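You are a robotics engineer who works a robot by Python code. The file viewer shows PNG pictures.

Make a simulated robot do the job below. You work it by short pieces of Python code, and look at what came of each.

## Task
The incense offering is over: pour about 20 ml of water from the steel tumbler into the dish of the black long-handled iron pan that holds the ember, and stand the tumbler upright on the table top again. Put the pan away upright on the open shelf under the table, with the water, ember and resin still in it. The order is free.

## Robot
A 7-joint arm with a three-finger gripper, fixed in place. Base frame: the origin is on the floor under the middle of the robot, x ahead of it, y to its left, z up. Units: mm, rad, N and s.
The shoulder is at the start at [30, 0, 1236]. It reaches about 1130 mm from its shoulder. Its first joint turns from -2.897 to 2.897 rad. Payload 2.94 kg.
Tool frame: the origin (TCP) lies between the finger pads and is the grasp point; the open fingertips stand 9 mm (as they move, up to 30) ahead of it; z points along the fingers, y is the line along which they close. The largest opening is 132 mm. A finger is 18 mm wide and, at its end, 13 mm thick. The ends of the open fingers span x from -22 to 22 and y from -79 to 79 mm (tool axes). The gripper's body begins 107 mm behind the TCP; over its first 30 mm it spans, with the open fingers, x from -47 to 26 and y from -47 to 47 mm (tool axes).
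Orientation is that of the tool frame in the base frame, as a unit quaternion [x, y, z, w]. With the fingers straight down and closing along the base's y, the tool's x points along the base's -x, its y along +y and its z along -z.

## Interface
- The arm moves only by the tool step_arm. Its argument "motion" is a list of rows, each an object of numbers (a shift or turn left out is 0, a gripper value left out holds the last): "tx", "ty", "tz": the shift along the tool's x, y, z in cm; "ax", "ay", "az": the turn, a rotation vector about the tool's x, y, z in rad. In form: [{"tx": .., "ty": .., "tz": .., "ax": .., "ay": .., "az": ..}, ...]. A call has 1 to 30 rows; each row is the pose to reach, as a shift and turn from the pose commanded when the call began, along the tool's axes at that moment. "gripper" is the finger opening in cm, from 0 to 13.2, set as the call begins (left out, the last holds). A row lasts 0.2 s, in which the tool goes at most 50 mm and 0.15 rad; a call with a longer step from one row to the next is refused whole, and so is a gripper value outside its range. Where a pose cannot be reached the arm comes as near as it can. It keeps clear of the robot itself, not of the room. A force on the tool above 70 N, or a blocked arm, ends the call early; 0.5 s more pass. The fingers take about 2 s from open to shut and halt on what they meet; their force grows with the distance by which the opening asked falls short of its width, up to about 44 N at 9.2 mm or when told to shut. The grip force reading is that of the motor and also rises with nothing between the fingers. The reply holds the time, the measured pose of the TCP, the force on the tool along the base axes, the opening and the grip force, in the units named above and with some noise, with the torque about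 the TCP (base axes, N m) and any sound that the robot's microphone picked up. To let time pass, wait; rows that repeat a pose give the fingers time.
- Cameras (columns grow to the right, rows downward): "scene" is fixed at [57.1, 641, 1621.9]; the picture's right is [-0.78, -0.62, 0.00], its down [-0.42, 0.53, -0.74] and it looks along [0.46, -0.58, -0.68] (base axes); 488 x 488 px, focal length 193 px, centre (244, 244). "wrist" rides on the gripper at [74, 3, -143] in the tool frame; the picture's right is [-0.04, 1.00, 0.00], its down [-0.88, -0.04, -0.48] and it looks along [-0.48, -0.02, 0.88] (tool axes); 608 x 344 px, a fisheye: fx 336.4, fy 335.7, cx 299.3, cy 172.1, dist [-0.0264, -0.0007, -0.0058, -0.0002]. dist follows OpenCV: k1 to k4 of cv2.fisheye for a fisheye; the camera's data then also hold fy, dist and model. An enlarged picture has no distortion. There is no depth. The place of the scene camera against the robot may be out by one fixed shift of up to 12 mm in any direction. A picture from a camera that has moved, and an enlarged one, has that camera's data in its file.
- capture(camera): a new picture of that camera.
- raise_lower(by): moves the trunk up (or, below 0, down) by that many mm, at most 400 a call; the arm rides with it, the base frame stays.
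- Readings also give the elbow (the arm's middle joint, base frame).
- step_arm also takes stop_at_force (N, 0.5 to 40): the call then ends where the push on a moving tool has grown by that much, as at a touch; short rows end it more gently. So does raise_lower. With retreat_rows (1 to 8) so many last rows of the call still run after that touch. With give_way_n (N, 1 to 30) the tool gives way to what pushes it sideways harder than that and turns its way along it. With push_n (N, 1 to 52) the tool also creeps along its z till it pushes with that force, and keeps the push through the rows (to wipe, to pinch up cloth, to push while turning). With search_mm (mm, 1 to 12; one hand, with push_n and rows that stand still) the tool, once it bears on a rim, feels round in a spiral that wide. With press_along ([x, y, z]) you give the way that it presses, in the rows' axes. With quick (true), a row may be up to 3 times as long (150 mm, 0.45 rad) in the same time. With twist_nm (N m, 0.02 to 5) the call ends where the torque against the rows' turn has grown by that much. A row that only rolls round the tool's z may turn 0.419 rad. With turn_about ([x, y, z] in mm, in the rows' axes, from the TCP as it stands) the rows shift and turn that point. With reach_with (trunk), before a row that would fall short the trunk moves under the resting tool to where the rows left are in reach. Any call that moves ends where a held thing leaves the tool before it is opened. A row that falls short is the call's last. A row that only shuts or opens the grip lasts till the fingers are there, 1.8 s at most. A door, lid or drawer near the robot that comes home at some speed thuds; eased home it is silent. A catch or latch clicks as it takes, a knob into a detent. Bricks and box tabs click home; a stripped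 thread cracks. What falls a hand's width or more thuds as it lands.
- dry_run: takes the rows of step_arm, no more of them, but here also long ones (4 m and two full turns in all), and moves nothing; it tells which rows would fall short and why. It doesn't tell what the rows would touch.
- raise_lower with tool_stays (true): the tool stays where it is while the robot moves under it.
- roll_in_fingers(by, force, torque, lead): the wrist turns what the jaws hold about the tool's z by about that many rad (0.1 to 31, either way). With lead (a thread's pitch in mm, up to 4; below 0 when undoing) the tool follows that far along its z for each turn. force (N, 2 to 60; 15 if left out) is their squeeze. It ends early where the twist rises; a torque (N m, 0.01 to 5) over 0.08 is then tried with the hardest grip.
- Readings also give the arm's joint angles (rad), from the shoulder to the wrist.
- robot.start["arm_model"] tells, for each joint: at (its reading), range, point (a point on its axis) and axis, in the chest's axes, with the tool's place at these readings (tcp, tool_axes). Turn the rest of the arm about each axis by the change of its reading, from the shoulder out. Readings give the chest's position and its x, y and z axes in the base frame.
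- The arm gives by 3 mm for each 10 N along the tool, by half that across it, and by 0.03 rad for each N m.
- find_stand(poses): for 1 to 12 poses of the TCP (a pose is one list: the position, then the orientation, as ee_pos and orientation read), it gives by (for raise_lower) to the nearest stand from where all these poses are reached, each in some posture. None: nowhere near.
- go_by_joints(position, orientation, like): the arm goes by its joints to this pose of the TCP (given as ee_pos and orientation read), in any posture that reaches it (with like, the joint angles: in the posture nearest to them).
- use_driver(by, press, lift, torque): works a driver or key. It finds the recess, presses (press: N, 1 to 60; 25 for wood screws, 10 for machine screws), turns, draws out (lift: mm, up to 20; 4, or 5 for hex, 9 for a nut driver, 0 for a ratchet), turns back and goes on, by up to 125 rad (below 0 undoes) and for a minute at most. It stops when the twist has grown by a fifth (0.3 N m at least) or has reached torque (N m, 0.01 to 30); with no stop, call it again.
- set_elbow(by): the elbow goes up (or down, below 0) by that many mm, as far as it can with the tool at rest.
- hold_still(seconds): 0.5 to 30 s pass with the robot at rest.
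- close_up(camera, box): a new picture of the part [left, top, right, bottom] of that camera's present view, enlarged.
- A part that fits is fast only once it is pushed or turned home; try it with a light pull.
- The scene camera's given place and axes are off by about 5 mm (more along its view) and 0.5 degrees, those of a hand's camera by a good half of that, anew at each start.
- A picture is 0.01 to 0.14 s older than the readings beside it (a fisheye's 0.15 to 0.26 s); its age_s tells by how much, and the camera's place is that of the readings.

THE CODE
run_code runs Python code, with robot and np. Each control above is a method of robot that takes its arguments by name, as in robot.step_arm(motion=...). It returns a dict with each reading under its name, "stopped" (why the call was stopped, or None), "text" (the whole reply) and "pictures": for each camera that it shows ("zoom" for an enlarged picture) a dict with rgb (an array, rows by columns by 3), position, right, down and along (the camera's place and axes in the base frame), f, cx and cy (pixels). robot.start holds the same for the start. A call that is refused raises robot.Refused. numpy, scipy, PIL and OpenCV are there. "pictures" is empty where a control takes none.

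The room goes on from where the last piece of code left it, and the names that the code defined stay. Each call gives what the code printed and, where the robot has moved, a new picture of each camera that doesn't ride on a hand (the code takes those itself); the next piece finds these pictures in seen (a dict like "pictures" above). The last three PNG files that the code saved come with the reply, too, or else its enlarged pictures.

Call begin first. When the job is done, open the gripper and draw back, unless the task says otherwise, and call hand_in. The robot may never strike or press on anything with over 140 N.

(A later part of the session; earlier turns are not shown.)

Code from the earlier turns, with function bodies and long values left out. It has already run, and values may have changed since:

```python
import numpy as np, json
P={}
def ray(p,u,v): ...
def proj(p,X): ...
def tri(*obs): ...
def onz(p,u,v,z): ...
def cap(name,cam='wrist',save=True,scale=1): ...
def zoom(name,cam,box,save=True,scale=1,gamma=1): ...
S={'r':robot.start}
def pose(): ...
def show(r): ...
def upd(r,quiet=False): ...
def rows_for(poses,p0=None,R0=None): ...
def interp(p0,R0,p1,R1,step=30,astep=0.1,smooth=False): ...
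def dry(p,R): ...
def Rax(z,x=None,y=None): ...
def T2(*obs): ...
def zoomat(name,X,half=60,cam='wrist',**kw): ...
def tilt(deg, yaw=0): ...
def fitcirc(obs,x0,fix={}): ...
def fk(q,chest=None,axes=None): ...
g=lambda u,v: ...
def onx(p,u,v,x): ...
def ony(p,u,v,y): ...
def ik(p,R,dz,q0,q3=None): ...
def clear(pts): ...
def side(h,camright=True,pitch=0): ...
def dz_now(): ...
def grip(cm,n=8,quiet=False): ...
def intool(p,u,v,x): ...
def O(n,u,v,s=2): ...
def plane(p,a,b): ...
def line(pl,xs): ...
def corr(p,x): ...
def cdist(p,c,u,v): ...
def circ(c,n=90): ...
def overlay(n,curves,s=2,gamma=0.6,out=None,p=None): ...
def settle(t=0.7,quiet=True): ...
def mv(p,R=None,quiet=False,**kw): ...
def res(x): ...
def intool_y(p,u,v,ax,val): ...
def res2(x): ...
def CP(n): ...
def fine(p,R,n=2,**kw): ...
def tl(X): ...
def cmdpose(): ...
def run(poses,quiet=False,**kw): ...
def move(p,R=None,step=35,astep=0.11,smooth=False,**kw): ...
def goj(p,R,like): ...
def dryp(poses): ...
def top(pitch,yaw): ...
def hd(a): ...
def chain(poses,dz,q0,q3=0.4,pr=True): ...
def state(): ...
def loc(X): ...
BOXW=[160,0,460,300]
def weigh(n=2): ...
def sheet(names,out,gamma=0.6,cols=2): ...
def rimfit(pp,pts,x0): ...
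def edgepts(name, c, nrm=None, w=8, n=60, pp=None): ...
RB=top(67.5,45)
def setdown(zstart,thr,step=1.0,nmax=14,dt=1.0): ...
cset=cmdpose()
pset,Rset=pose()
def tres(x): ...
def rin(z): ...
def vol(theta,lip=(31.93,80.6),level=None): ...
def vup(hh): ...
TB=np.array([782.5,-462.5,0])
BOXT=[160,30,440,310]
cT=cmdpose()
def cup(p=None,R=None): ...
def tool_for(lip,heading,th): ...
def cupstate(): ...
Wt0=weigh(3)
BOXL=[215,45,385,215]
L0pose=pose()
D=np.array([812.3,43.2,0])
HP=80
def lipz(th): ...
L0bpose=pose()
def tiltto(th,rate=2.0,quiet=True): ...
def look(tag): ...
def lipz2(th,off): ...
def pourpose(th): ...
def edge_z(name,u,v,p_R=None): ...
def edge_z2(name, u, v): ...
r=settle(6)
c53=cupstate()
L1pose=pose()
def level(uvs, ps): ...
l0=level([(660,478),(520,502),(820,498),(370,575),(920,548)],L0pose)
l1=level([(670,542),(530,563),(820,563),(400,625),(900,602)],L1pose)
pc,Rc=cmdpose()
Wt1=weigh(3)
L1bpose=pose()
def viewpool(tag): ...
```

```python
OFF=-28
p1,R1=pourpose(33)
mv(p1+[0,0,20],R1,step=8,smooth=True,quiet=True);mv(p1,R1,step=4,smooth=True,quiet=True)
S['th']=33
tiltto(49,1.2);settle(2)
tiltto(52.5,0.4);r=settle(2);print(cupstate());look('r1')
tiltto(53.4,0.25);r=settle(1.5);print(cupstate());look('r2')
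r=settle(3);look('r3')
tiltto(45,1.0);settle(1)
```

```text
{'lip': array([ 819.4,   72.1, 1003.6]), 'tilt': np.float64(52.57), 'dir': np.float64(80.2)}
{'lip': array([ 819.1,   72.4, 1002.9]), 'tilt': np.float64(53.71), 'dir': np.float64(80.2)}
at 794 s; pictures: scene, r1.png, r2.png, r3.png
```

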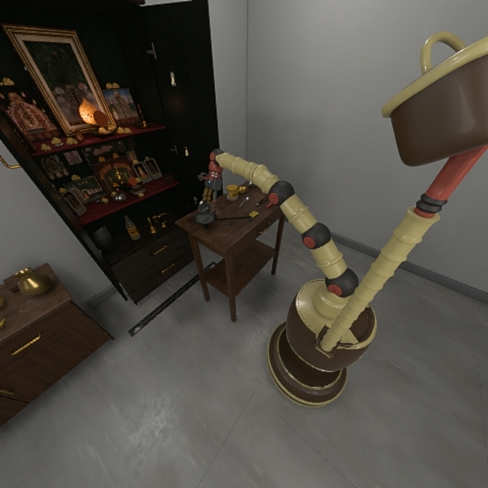

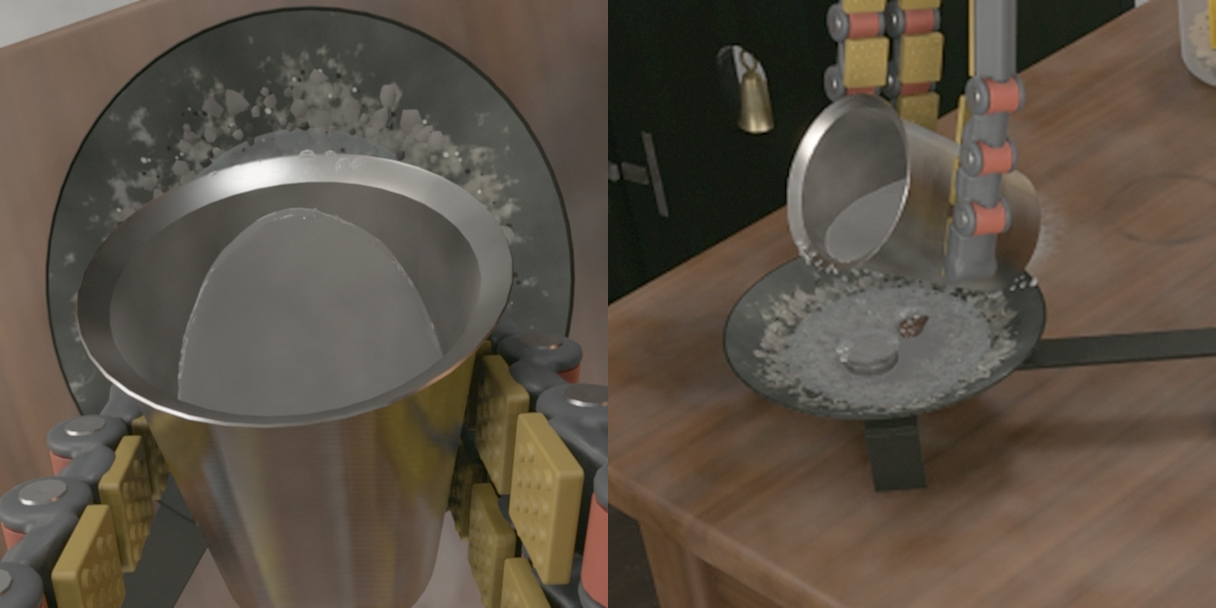

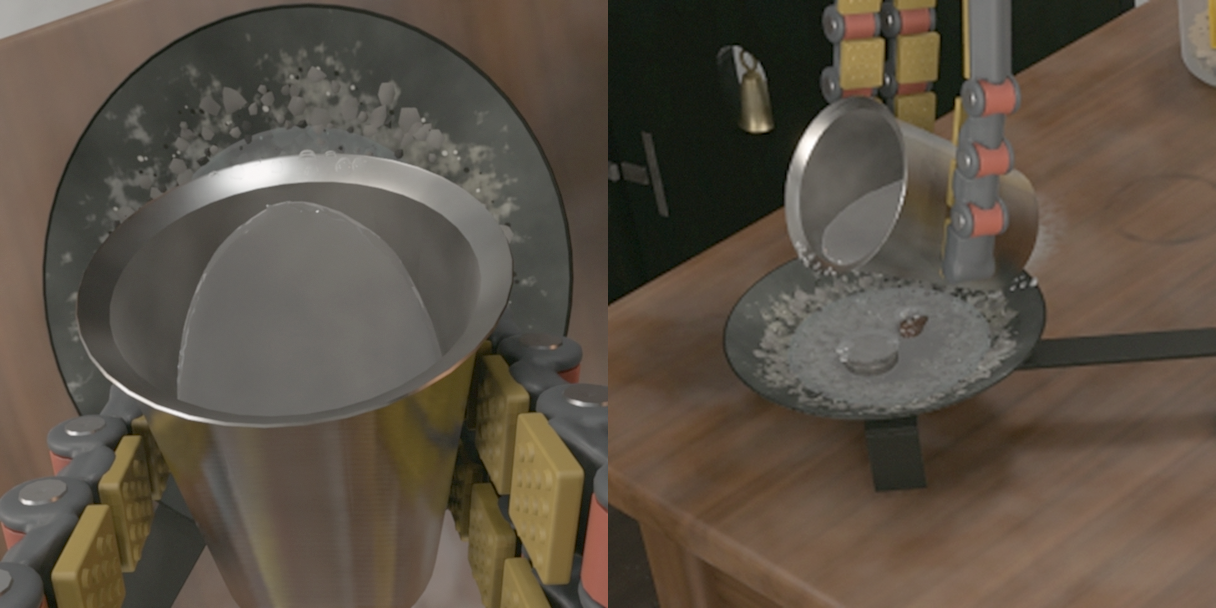

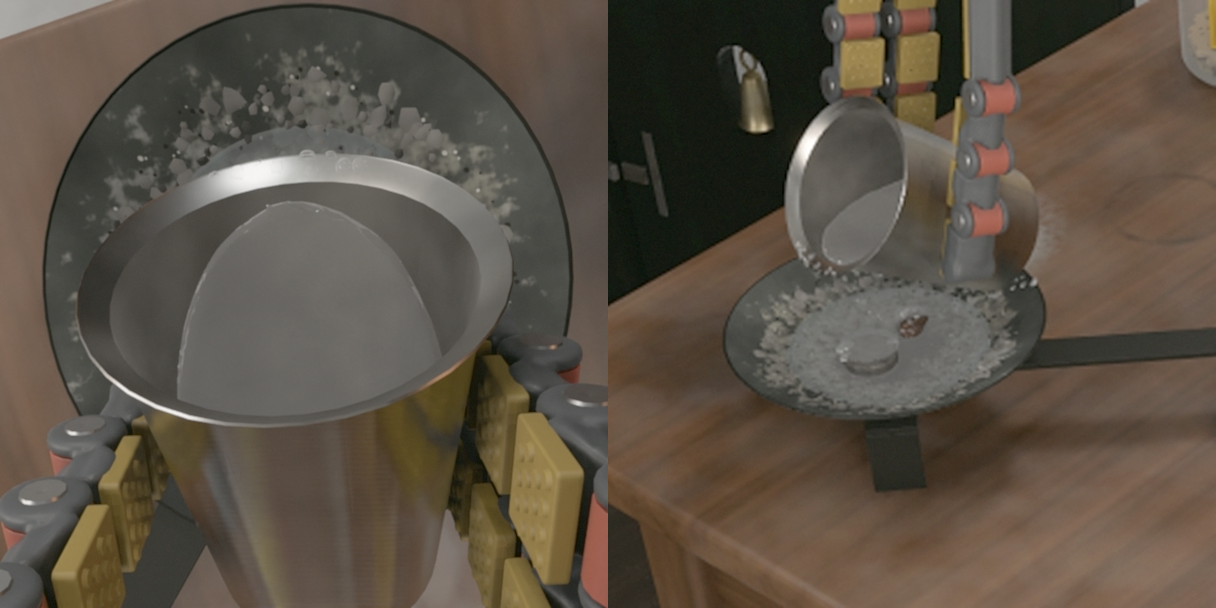

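```python
tiltto(53.4,0.8);settle(2)
tiltto(54.7,0.25);r=settle(1.2);print(cupstate());look('r4')
tiltto(55.5,0.2);r=settle(0.6);print(cupstate());look('r5')
r=settle(1.0);look('r6')
tiltto(50,1.6);tiltto(45,1.5);settle(1)
```

```text
{'lip': array([ 818.6,   71.3, 1002.1]), 'tilt': np.float64(54.71), 'dir': np.float64(80.1)}
{'lip': array([ 819.1,   71.5, 1000.3]), 'tilt': np.float64(55.78), 'dir': np.float64(80.2)}
at 812 s; pictures: scene, r4.png, r5.png, r6.png
```

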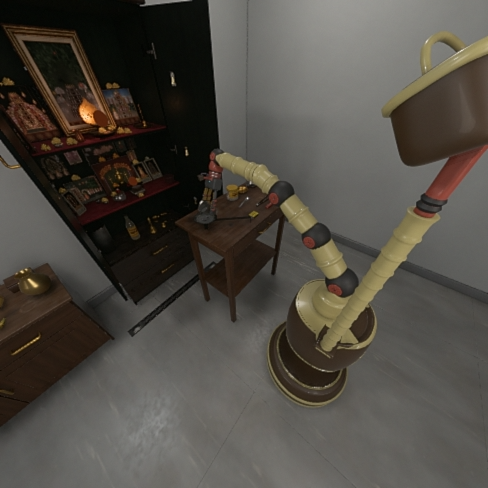

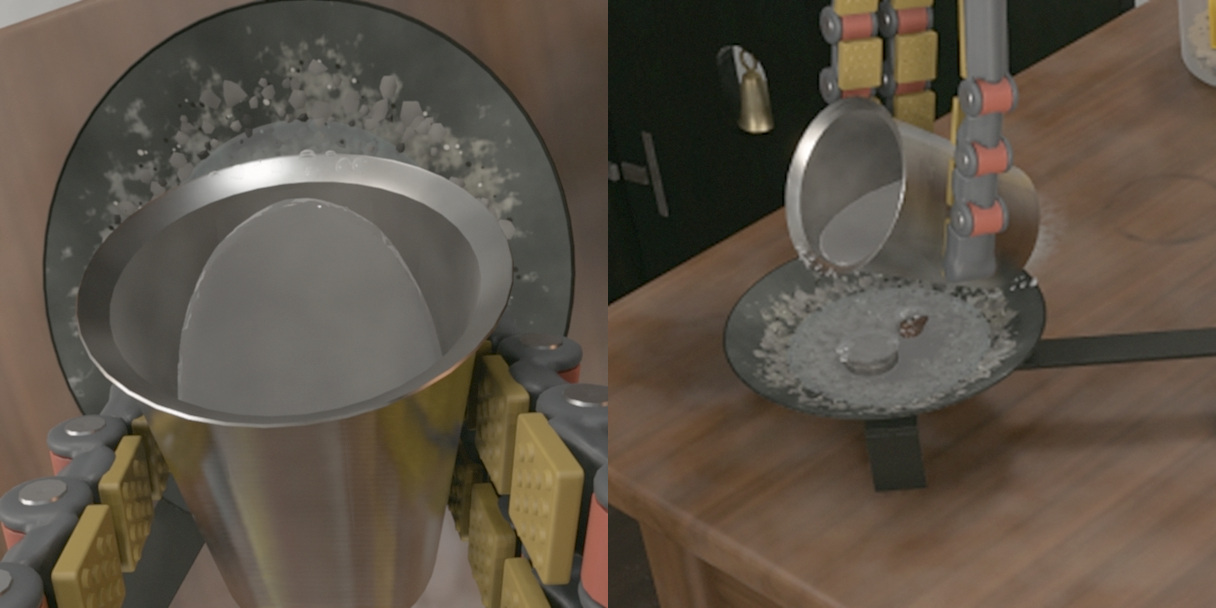

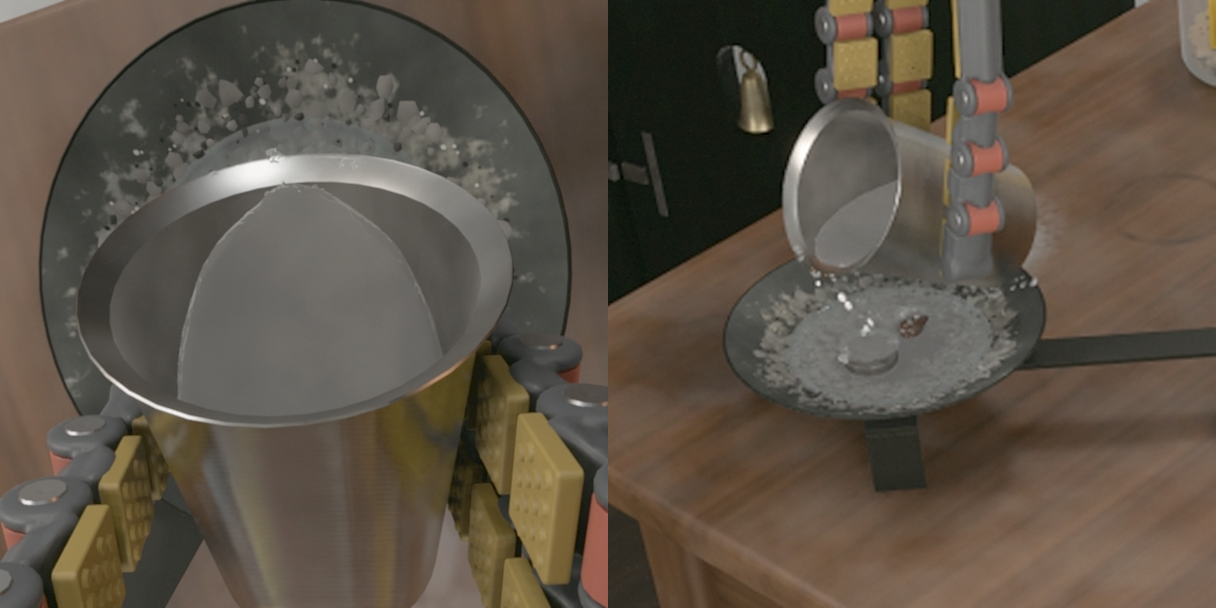

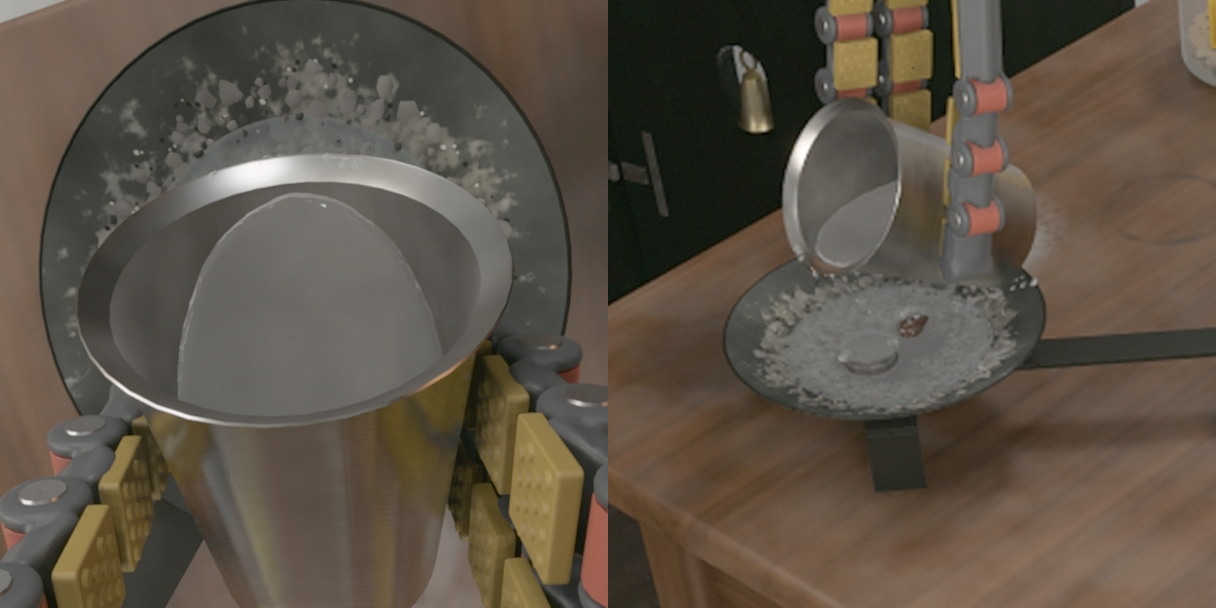

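```python
tiltto(0,2.5);settle(4);print(cupstate())
zoom('L2','wrist',BOXL,scale=2,gamma=0.7);L2pose=pose()
from scipy.ndimage import map_coordinates, gaussian_filter
def waterline(name,v0):
    im=gaussian_filter(P[name]['rgb'].astype(float).mean(2),(0.8,3));out=[]
    for u in (260,300,335,370,410):
        col=im[:,u];d=np.gradient(col);lo,hi=int(v0-15),int(v0+35);i=lo+d[lo:hi].argmax()
        i=i+0.5*(d[i-1]-d[i+1])/(d[i-1]-2*d[i]+d[i+1]);out.append(((u+.5)*2-.5,(i+.5)*2-.5))
    return out
for n,v0,ps in (('L0',239,L0pose),('L0b',239,L0bpose),('L1',271,L1pose),('L1b',271,L1bpose),('L2',275,L2pose)):
    w=waterline(n,v0);l=level(w,ps);print(n,np.round([a[1] for a in w]),l,round(vup(np.median(l)),2))
```

```text
{'lip': array([ 818.2,   71.7, 1048.1]), 'tilt': np.float64(0.59), 'dir': np.float64(71.3)}
L0 [502. 483. 478. 482. 498.] [47.149 47.454 47.488 47.607 47.8  ] 109.09
L0b [500. 482. 477. 481. 498.] [47.267 47.516 47.596 47.665 47.861] 109.38
L1 [568. 548. 543. 547. 564.] [40.54  40.75  40.875 40.961 41.18 ] 91.69
L1b [567. 548. 541. 546. 563.] [40.648 40.872 41.009 41.049 41.272] 92.04
L2 [571. 551. 545. 550. 567.] [40.202 40.415 40.539 40.588 40.82 ] 90.82
at 823 s; pictures: scene, L2.png
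```

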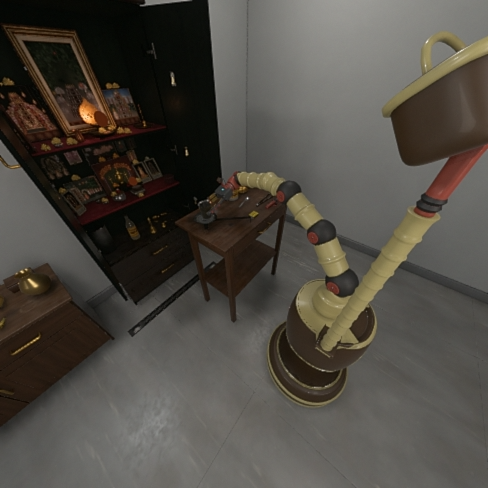

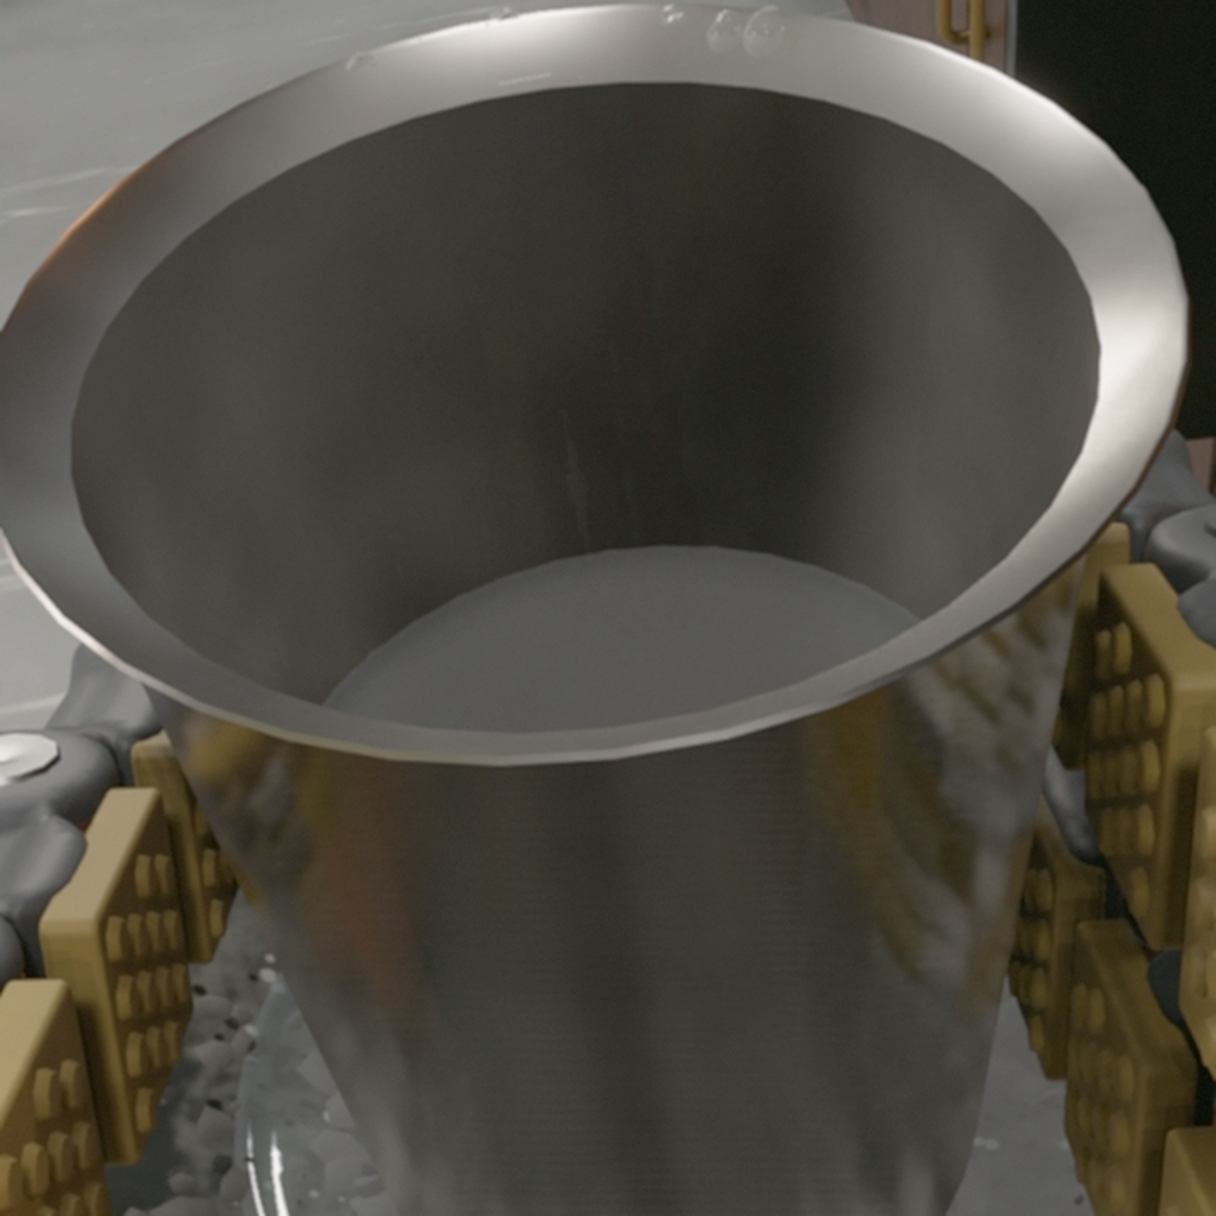

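```python
tiltto(45,2.2);tiltto(53.4,0.8);settle(2)
tiltto(55.0,0.25);r=settle(1.2);print(cupstate())
tiltto(55.95,0.2);r=settle(0.6);print(cupstate());look('r7')
r=settle(0.6);look('r8')
tiltto(50,1.6);tiltto(45,1.5);settle(2)
tiltto(0,2.5);settle(4);print(cupstate())
zoom('L3','wrist',BOXL,scale=1,gamma=0.7);L3pose=pose()
w=waterline('L3',277);l=level(w,L3pose);print(np.round([a[1] for a in w]),l,round(vup(np.median(l)),2))
for n in ('L0','L1','L2','L3'):
    im=gaussian_filter(P[n]['rgb'].astype(float).mean(2),(0.8,3));d=-np.gradient(im[:,330]);i=30+d[30:60].argmax();print(n,'lip',2*(i+0.5*(d[i-1]-d[i+1])/(d[i-1]-2*d[i]+d[i+1])))
```

```text
{'lip': array([ 819.2,   72. , 1001.2]), 'tilt': np.float64(55.03), 'dir': np.float64(80.1)}
{'lip': array([817.8,  72. , 999.4]), 'tilt': np.float64(56.59), 'dir': np.float64(80.1)}
{'lip': array([ 817.9,   72.1, 1048. ]), 'tilt': np.float64(0.54), 'dir': np.float64(62.9)}
[587. 567. 561. 565. 583.] [38.679 38.838 38.993 39.004 39.222] 86.85
L0 lip 84.40916527601019
L1 lip 82.95209994443151
L2 lip 81.38057613235532
L3 lip 80.56037705903822
at 861 s; pictures: scene, r7.png, r8.png, L3.png
```

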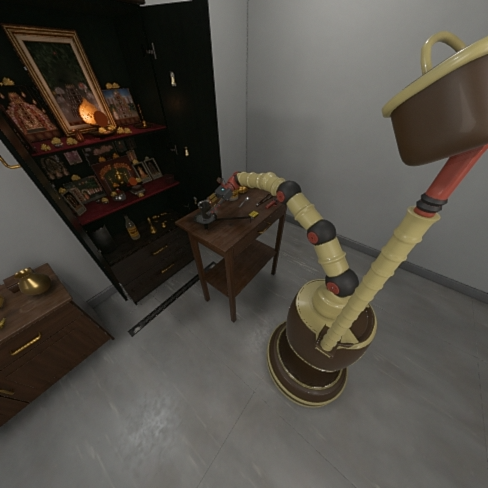

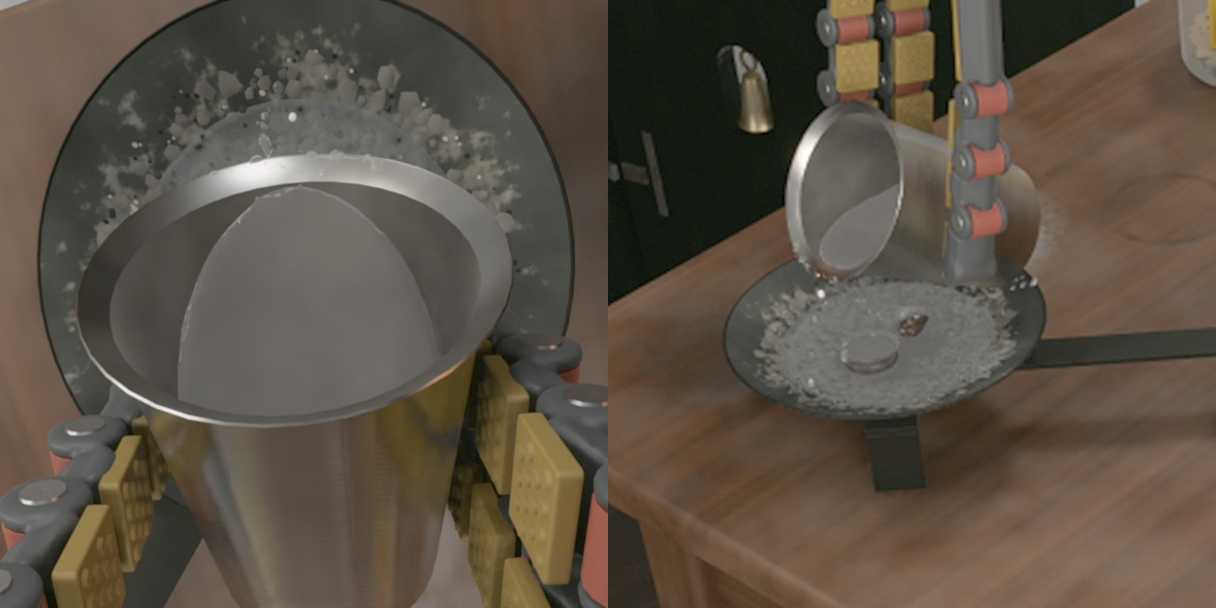

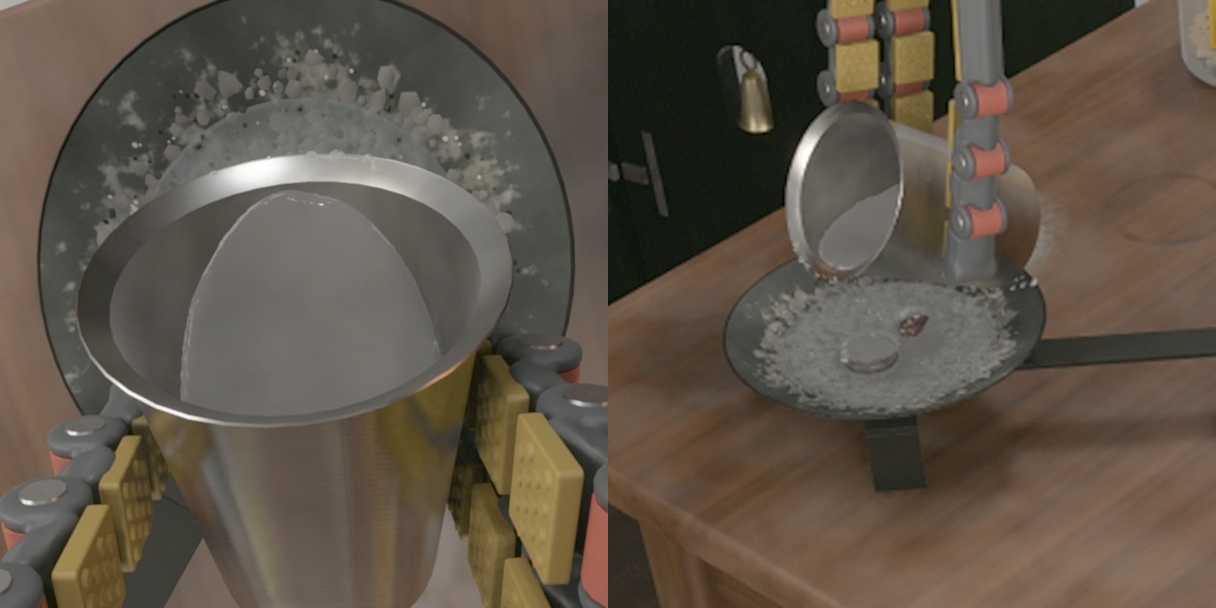

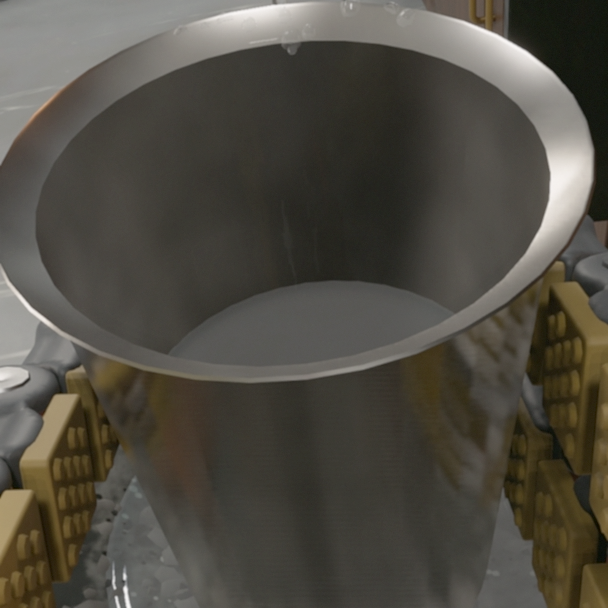

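```python
pc,Rc=cmdpose()
mv(pc+[0,0,55],Rc,step=10,smooth=True,quiet=True)
pUp=cT[0]+[0,0,110]
mv(pUp,cT[1],step=22,astep=0.06,smooth=True,quiet=True)
Wt2=weigh(4);print('poured by weight',(Wt2[2]-Wt0[2])/9.81*1000)
zoom('L4','wrist',BOXL,save=False);L4pose=pose();w=waterline('L4',277);l=level(w,L4pose);print(l,round(vup(np.median(l)),2),cupstate())
mv(cT[0]+[0,0,12],cT[1],step=8,smooth=True)
zoomat('u5s',TB+[0,0,950],25,cam='scene',gamma=0.6,scale=2)
```

```text
mean force [[0.0, -0.04, -1.48], [-0.08, -0.01, -1.46], [0.0, -0.03, -1.49], [-0.05, 0.03, -1.44]] [-0.033 -0.013 -1.467]
poured by weight 21.661569826707453
[38.668 39.015 39.179 39.211 39.421] 87.33 {'lip': array([ 820.6, -456.9, 1103.9]), 'tilt': np.float64(0.16), 'dir': np.float64(-87.0)}
t 998.6 pos [769.0, -462.4, 970.5] q [0.83, 0.016, 0.555, -0.057] F [1.1, 0.2, -1.6] T [0.02, 0.05, 0.0] open 60.0 gf 32.6 stopped None
   j [0.787, 0.522, 0.379, 1.196, 1.518, 0.82, 1.279] elbow [250.1, -220.2, 1248.6] trunk [-12.0, 528.0]
    ['mean force: [-0.06, 0.01, -1.42]']
at 999 s; pictures: scene, u5s.png
```

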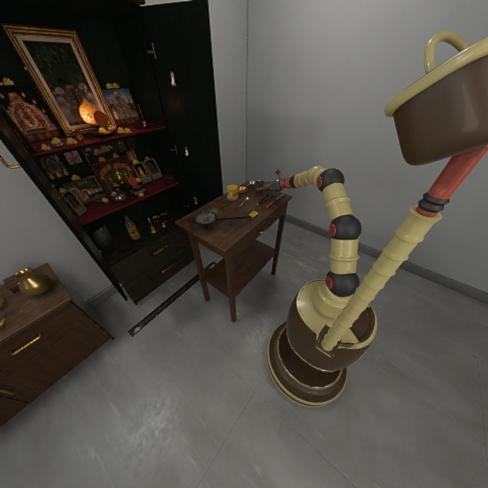

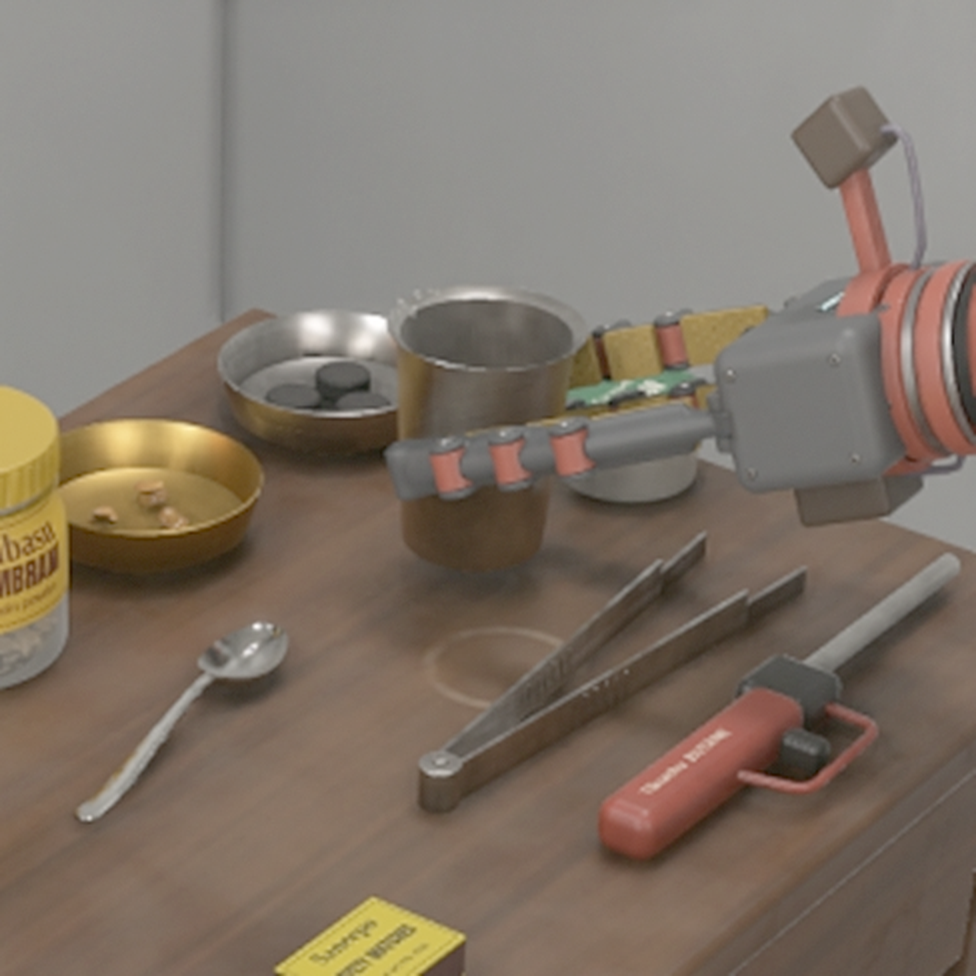

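```python
ok=setdown(cT[0][2]+4,-0.4,step=1.0,nmax=9,dt=1.2);print(ok)
if ok:
    grip(8.4,6)
    zoom('v5','wrist',BOXT,save=False)
    pc,Rc=cmdpose()
    r=mv(pc-hd(5)*40+[0,0,4],Rc,step=6,smooth=True,quiet=True)
    r=mv(pc-hd(5)*95+[0,0,50],Rc,step=10,smooth=True,quiet=True)
    zoom('v6','wrist',BOXT,save=False);sheet(['v5','v6'],'v.png')
    mv([660,-440,1080],top(62,15),quiet=True)
    mv(D-hd(45)*95+[0,0,1065],top(45,45))
    zoomat('pool2',D+[0,0,955],95,gamma=0.65,scale=2)
    zoom('tab1','scene',[190,170,290,250],gamma=0.65,scale=2)
```

```text
[768.8, -462.6, 960.9] [0.0, 0.04, 0.04] [-0.05, -0.04, -1.36] 60.0
[767.8, -462.1, 960.1] [0.03, 0.04, -0.03] [0.09, 0.03, -1.24] 60.0
[767.3, -462.4, 960.8] [-0.01, 0.02, -0.02] [0.14, -0.25, -1.58] 60.0
[768.0, -461.5, 958.5] [0.01, 0.04, 0.01] [-0.12, 0.04, -1.86] 60.0
[769.9, -461.5, 958.2] [0.01, 0.02, 0.01] [-0.14, -0.13, -1.55] 60.0
[767.7, -462.9, 957.9] [-0.06, -0.06, 0.01] [0.44, 0.18, 1.29] 60.0
True
t 1012.9 pos [768.0, -461.6, 956.3] q [0.83, 0.016, 0.555, -0.057] F [1.0, 0.3, -1.0] T [0.01, 0.03, -0.01] open 84.4 gf 0.0 stopped None
   j [0.787, 0.529, 0.394, 1.197, 1.541, 0.819, 1.246] elbow [254.4, -222.3, 1241.4] trunk [-12.0, 528.0]
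    ['mean force: [-0.14, 0.01, 0.6]', "joints allow a turn about the tool's z of: [1.745, -4.712]"]
t 1026.0 pos [745.3, -21.5, 1061.9] q [0.853, 0.356, 0.352, -0.145] F [-0.1, -0.4, -0.6] T [-0.01, 0.0, -0.05] open 84.4 gf 0.1 stopped None
   j [0.262, 0.227, 0.262, 1.395, 0.824, 0.983, 1.709] elbow [218.2, -50.1, 1345.7] trunk [-12.0, 528.0]
    ['mean force: [0.09, 0.06, 0.02]']
at 1026 s; pictures: scene, v.png, pool2.png, tab1.png
```

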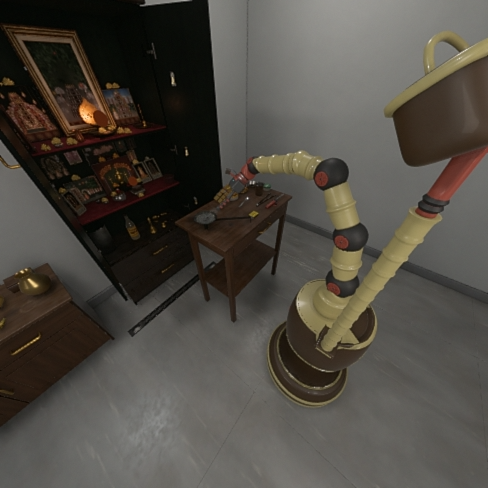

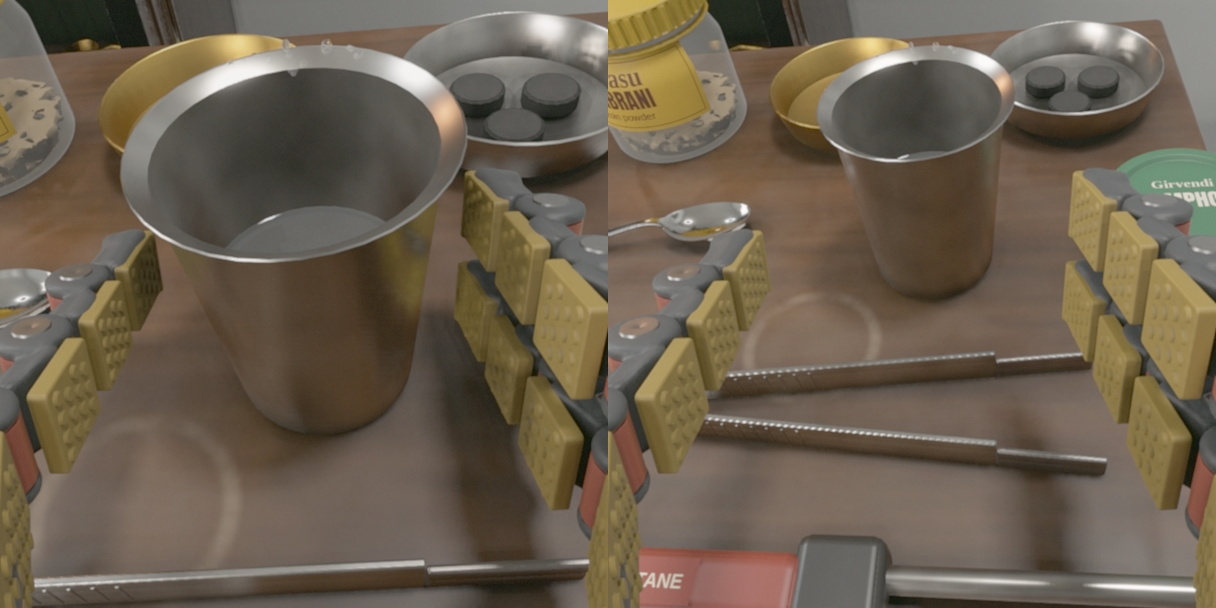

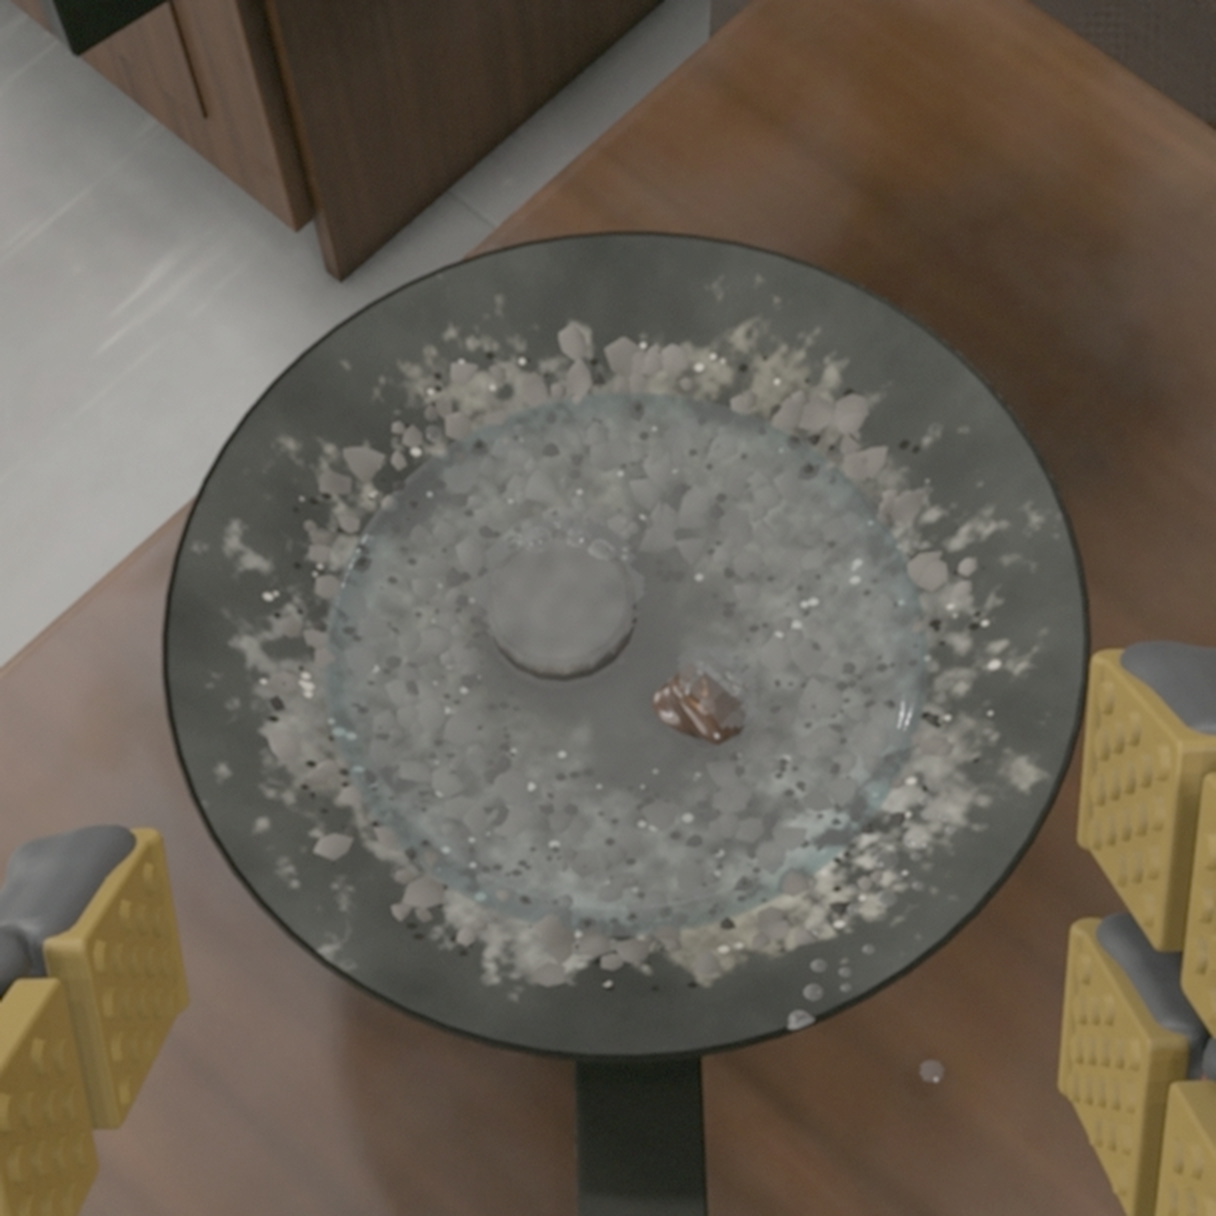

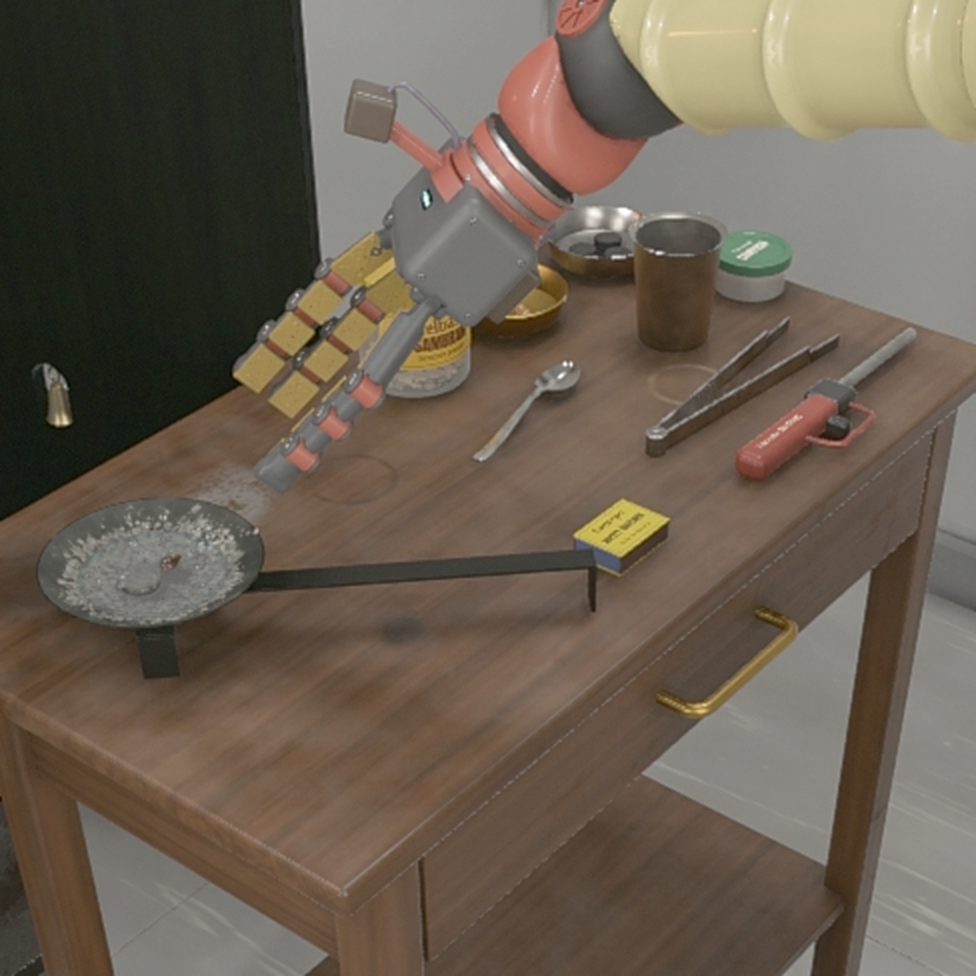

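```python
print(cset[0],pset,Rset.as_quat())
PG=cset[0]+[0,0,1.2]
mv(PG+[0,0,60],RB,step=15,smooth=True,gripper=4.0,quiet=True)
mv(PG+[0,0,12],RB,step=6,smooth=True,quiet=True)
r=mv(PG,RB,step=2,stop_at_force=2.5)
zoom('m0','wrist',BOXW,save=False)
sheet(['k10','m0'],'k.png')
```

```text
[730.158 -36.638 944.   ] [730.5 -37.3 944.6] [ 0.767  0.318  0.515 -0.213]
t 1035.2 pos [730.7, -36.5, 942.8] q [0.769, 0.32, 0.511, -0.213] F [-0.8, 0.7, -0.1] T [0.0, -0.01, 0.04] open 40.0 gf 0.1 stopped None
   j [0.384, 0.209, 0.553, 1.548, 1.52, 1.018, 0.923] elbow [244.5, -84.1, 1299.3] trunk [-12.0, 528.0]
    ['mean force: [0.02, 0.22, -0.1]']
at 1035 s; pictures: scene, k.png
```

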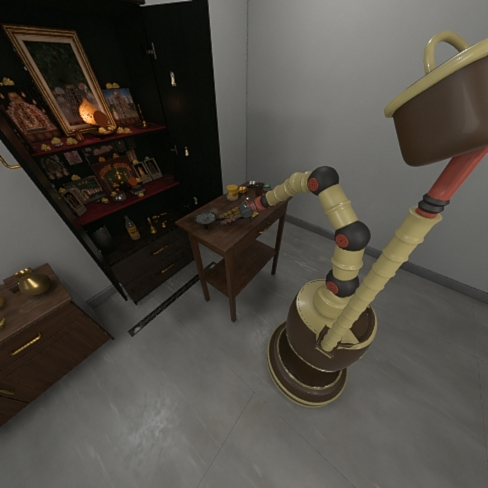

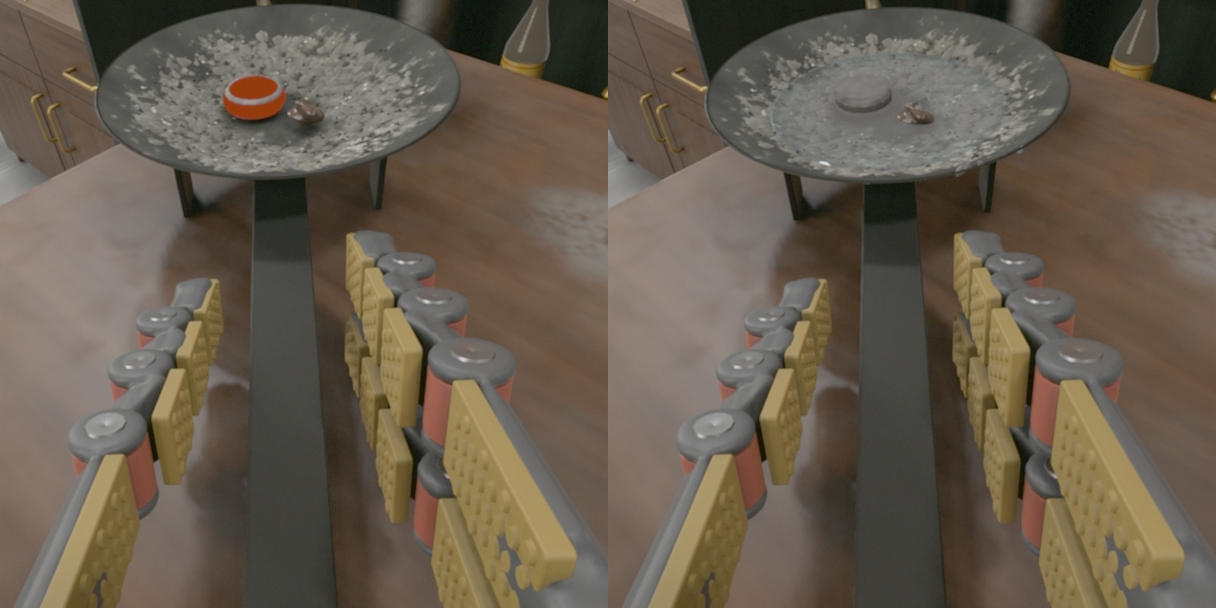

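```python
grip(2.6,4,quiet=True);grip(0,8)
zoom('m1','wrist',BOXW,save=False);PGm=pose()
pc,Rc=cmdpose()
mv(pc+[0,0,16],Rc,step=1.5,smooth=True)
settle(2);zoom('m2','wrist',BOXW,save=False)
Wwet=weigh(4);print('water by weight',(-3.294-Wwet[2])/9.81*1000)
zoom('m3','wrist',BOXW,save=False)
sheet(['k9','m1','m2','m3'],'k.png')
zoomat('m3s',[740,-40,950],40,cam='scene',gamma=0.6,scale=2)
```

```text
t 1039.2 pos [731.0, -36.1, 942.9] q [0.77, 0.321, 0.509, -0.213] F [1.0, 0.2, 2.4] T [-0.01, 0.01, 0.03] open 18.6 gf 44.2 stopped None
   j [0.384, 0.209, 0.552, 1.548, 1.518, 1.019, 0.925] elbow [246.0, -88.7, 1300.0] trunk [-12.0, 528.0]
    ['mean force: [0.68, 0.15, 1.18]', "joints allow a turn about the tool's z of: [2.094, -4.363]"]
t 1043.6 pos [730.6, -36.7, 960.3] q [0.769, 0.32, 0.511, -0.212] F [0.0, 0.4, -3.0] T [-0.19, 0.19, -0.02] open 18.6 gf 44.1 stopped None
   j [0.384, 0.194, 0.536, 1.552, 1.501, 1.019, 0.958] elbow [238.8, -82.6, 1307.2] trunk [-12.0, 528.0]
    ['mean force: [0.24, 0.12, -3.36]']
mean force [[-0.03, -0.01, -3.51], [0.01, 0.04, -3.5], [0.0, 0.07, -3.53], [-0.03, 0.03, -3.54]] [-0.012  0.033 -3.52 ]
water by weight 23.03771661569822
at 1166 s; pictures: scene, k.png, m3s.png
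```

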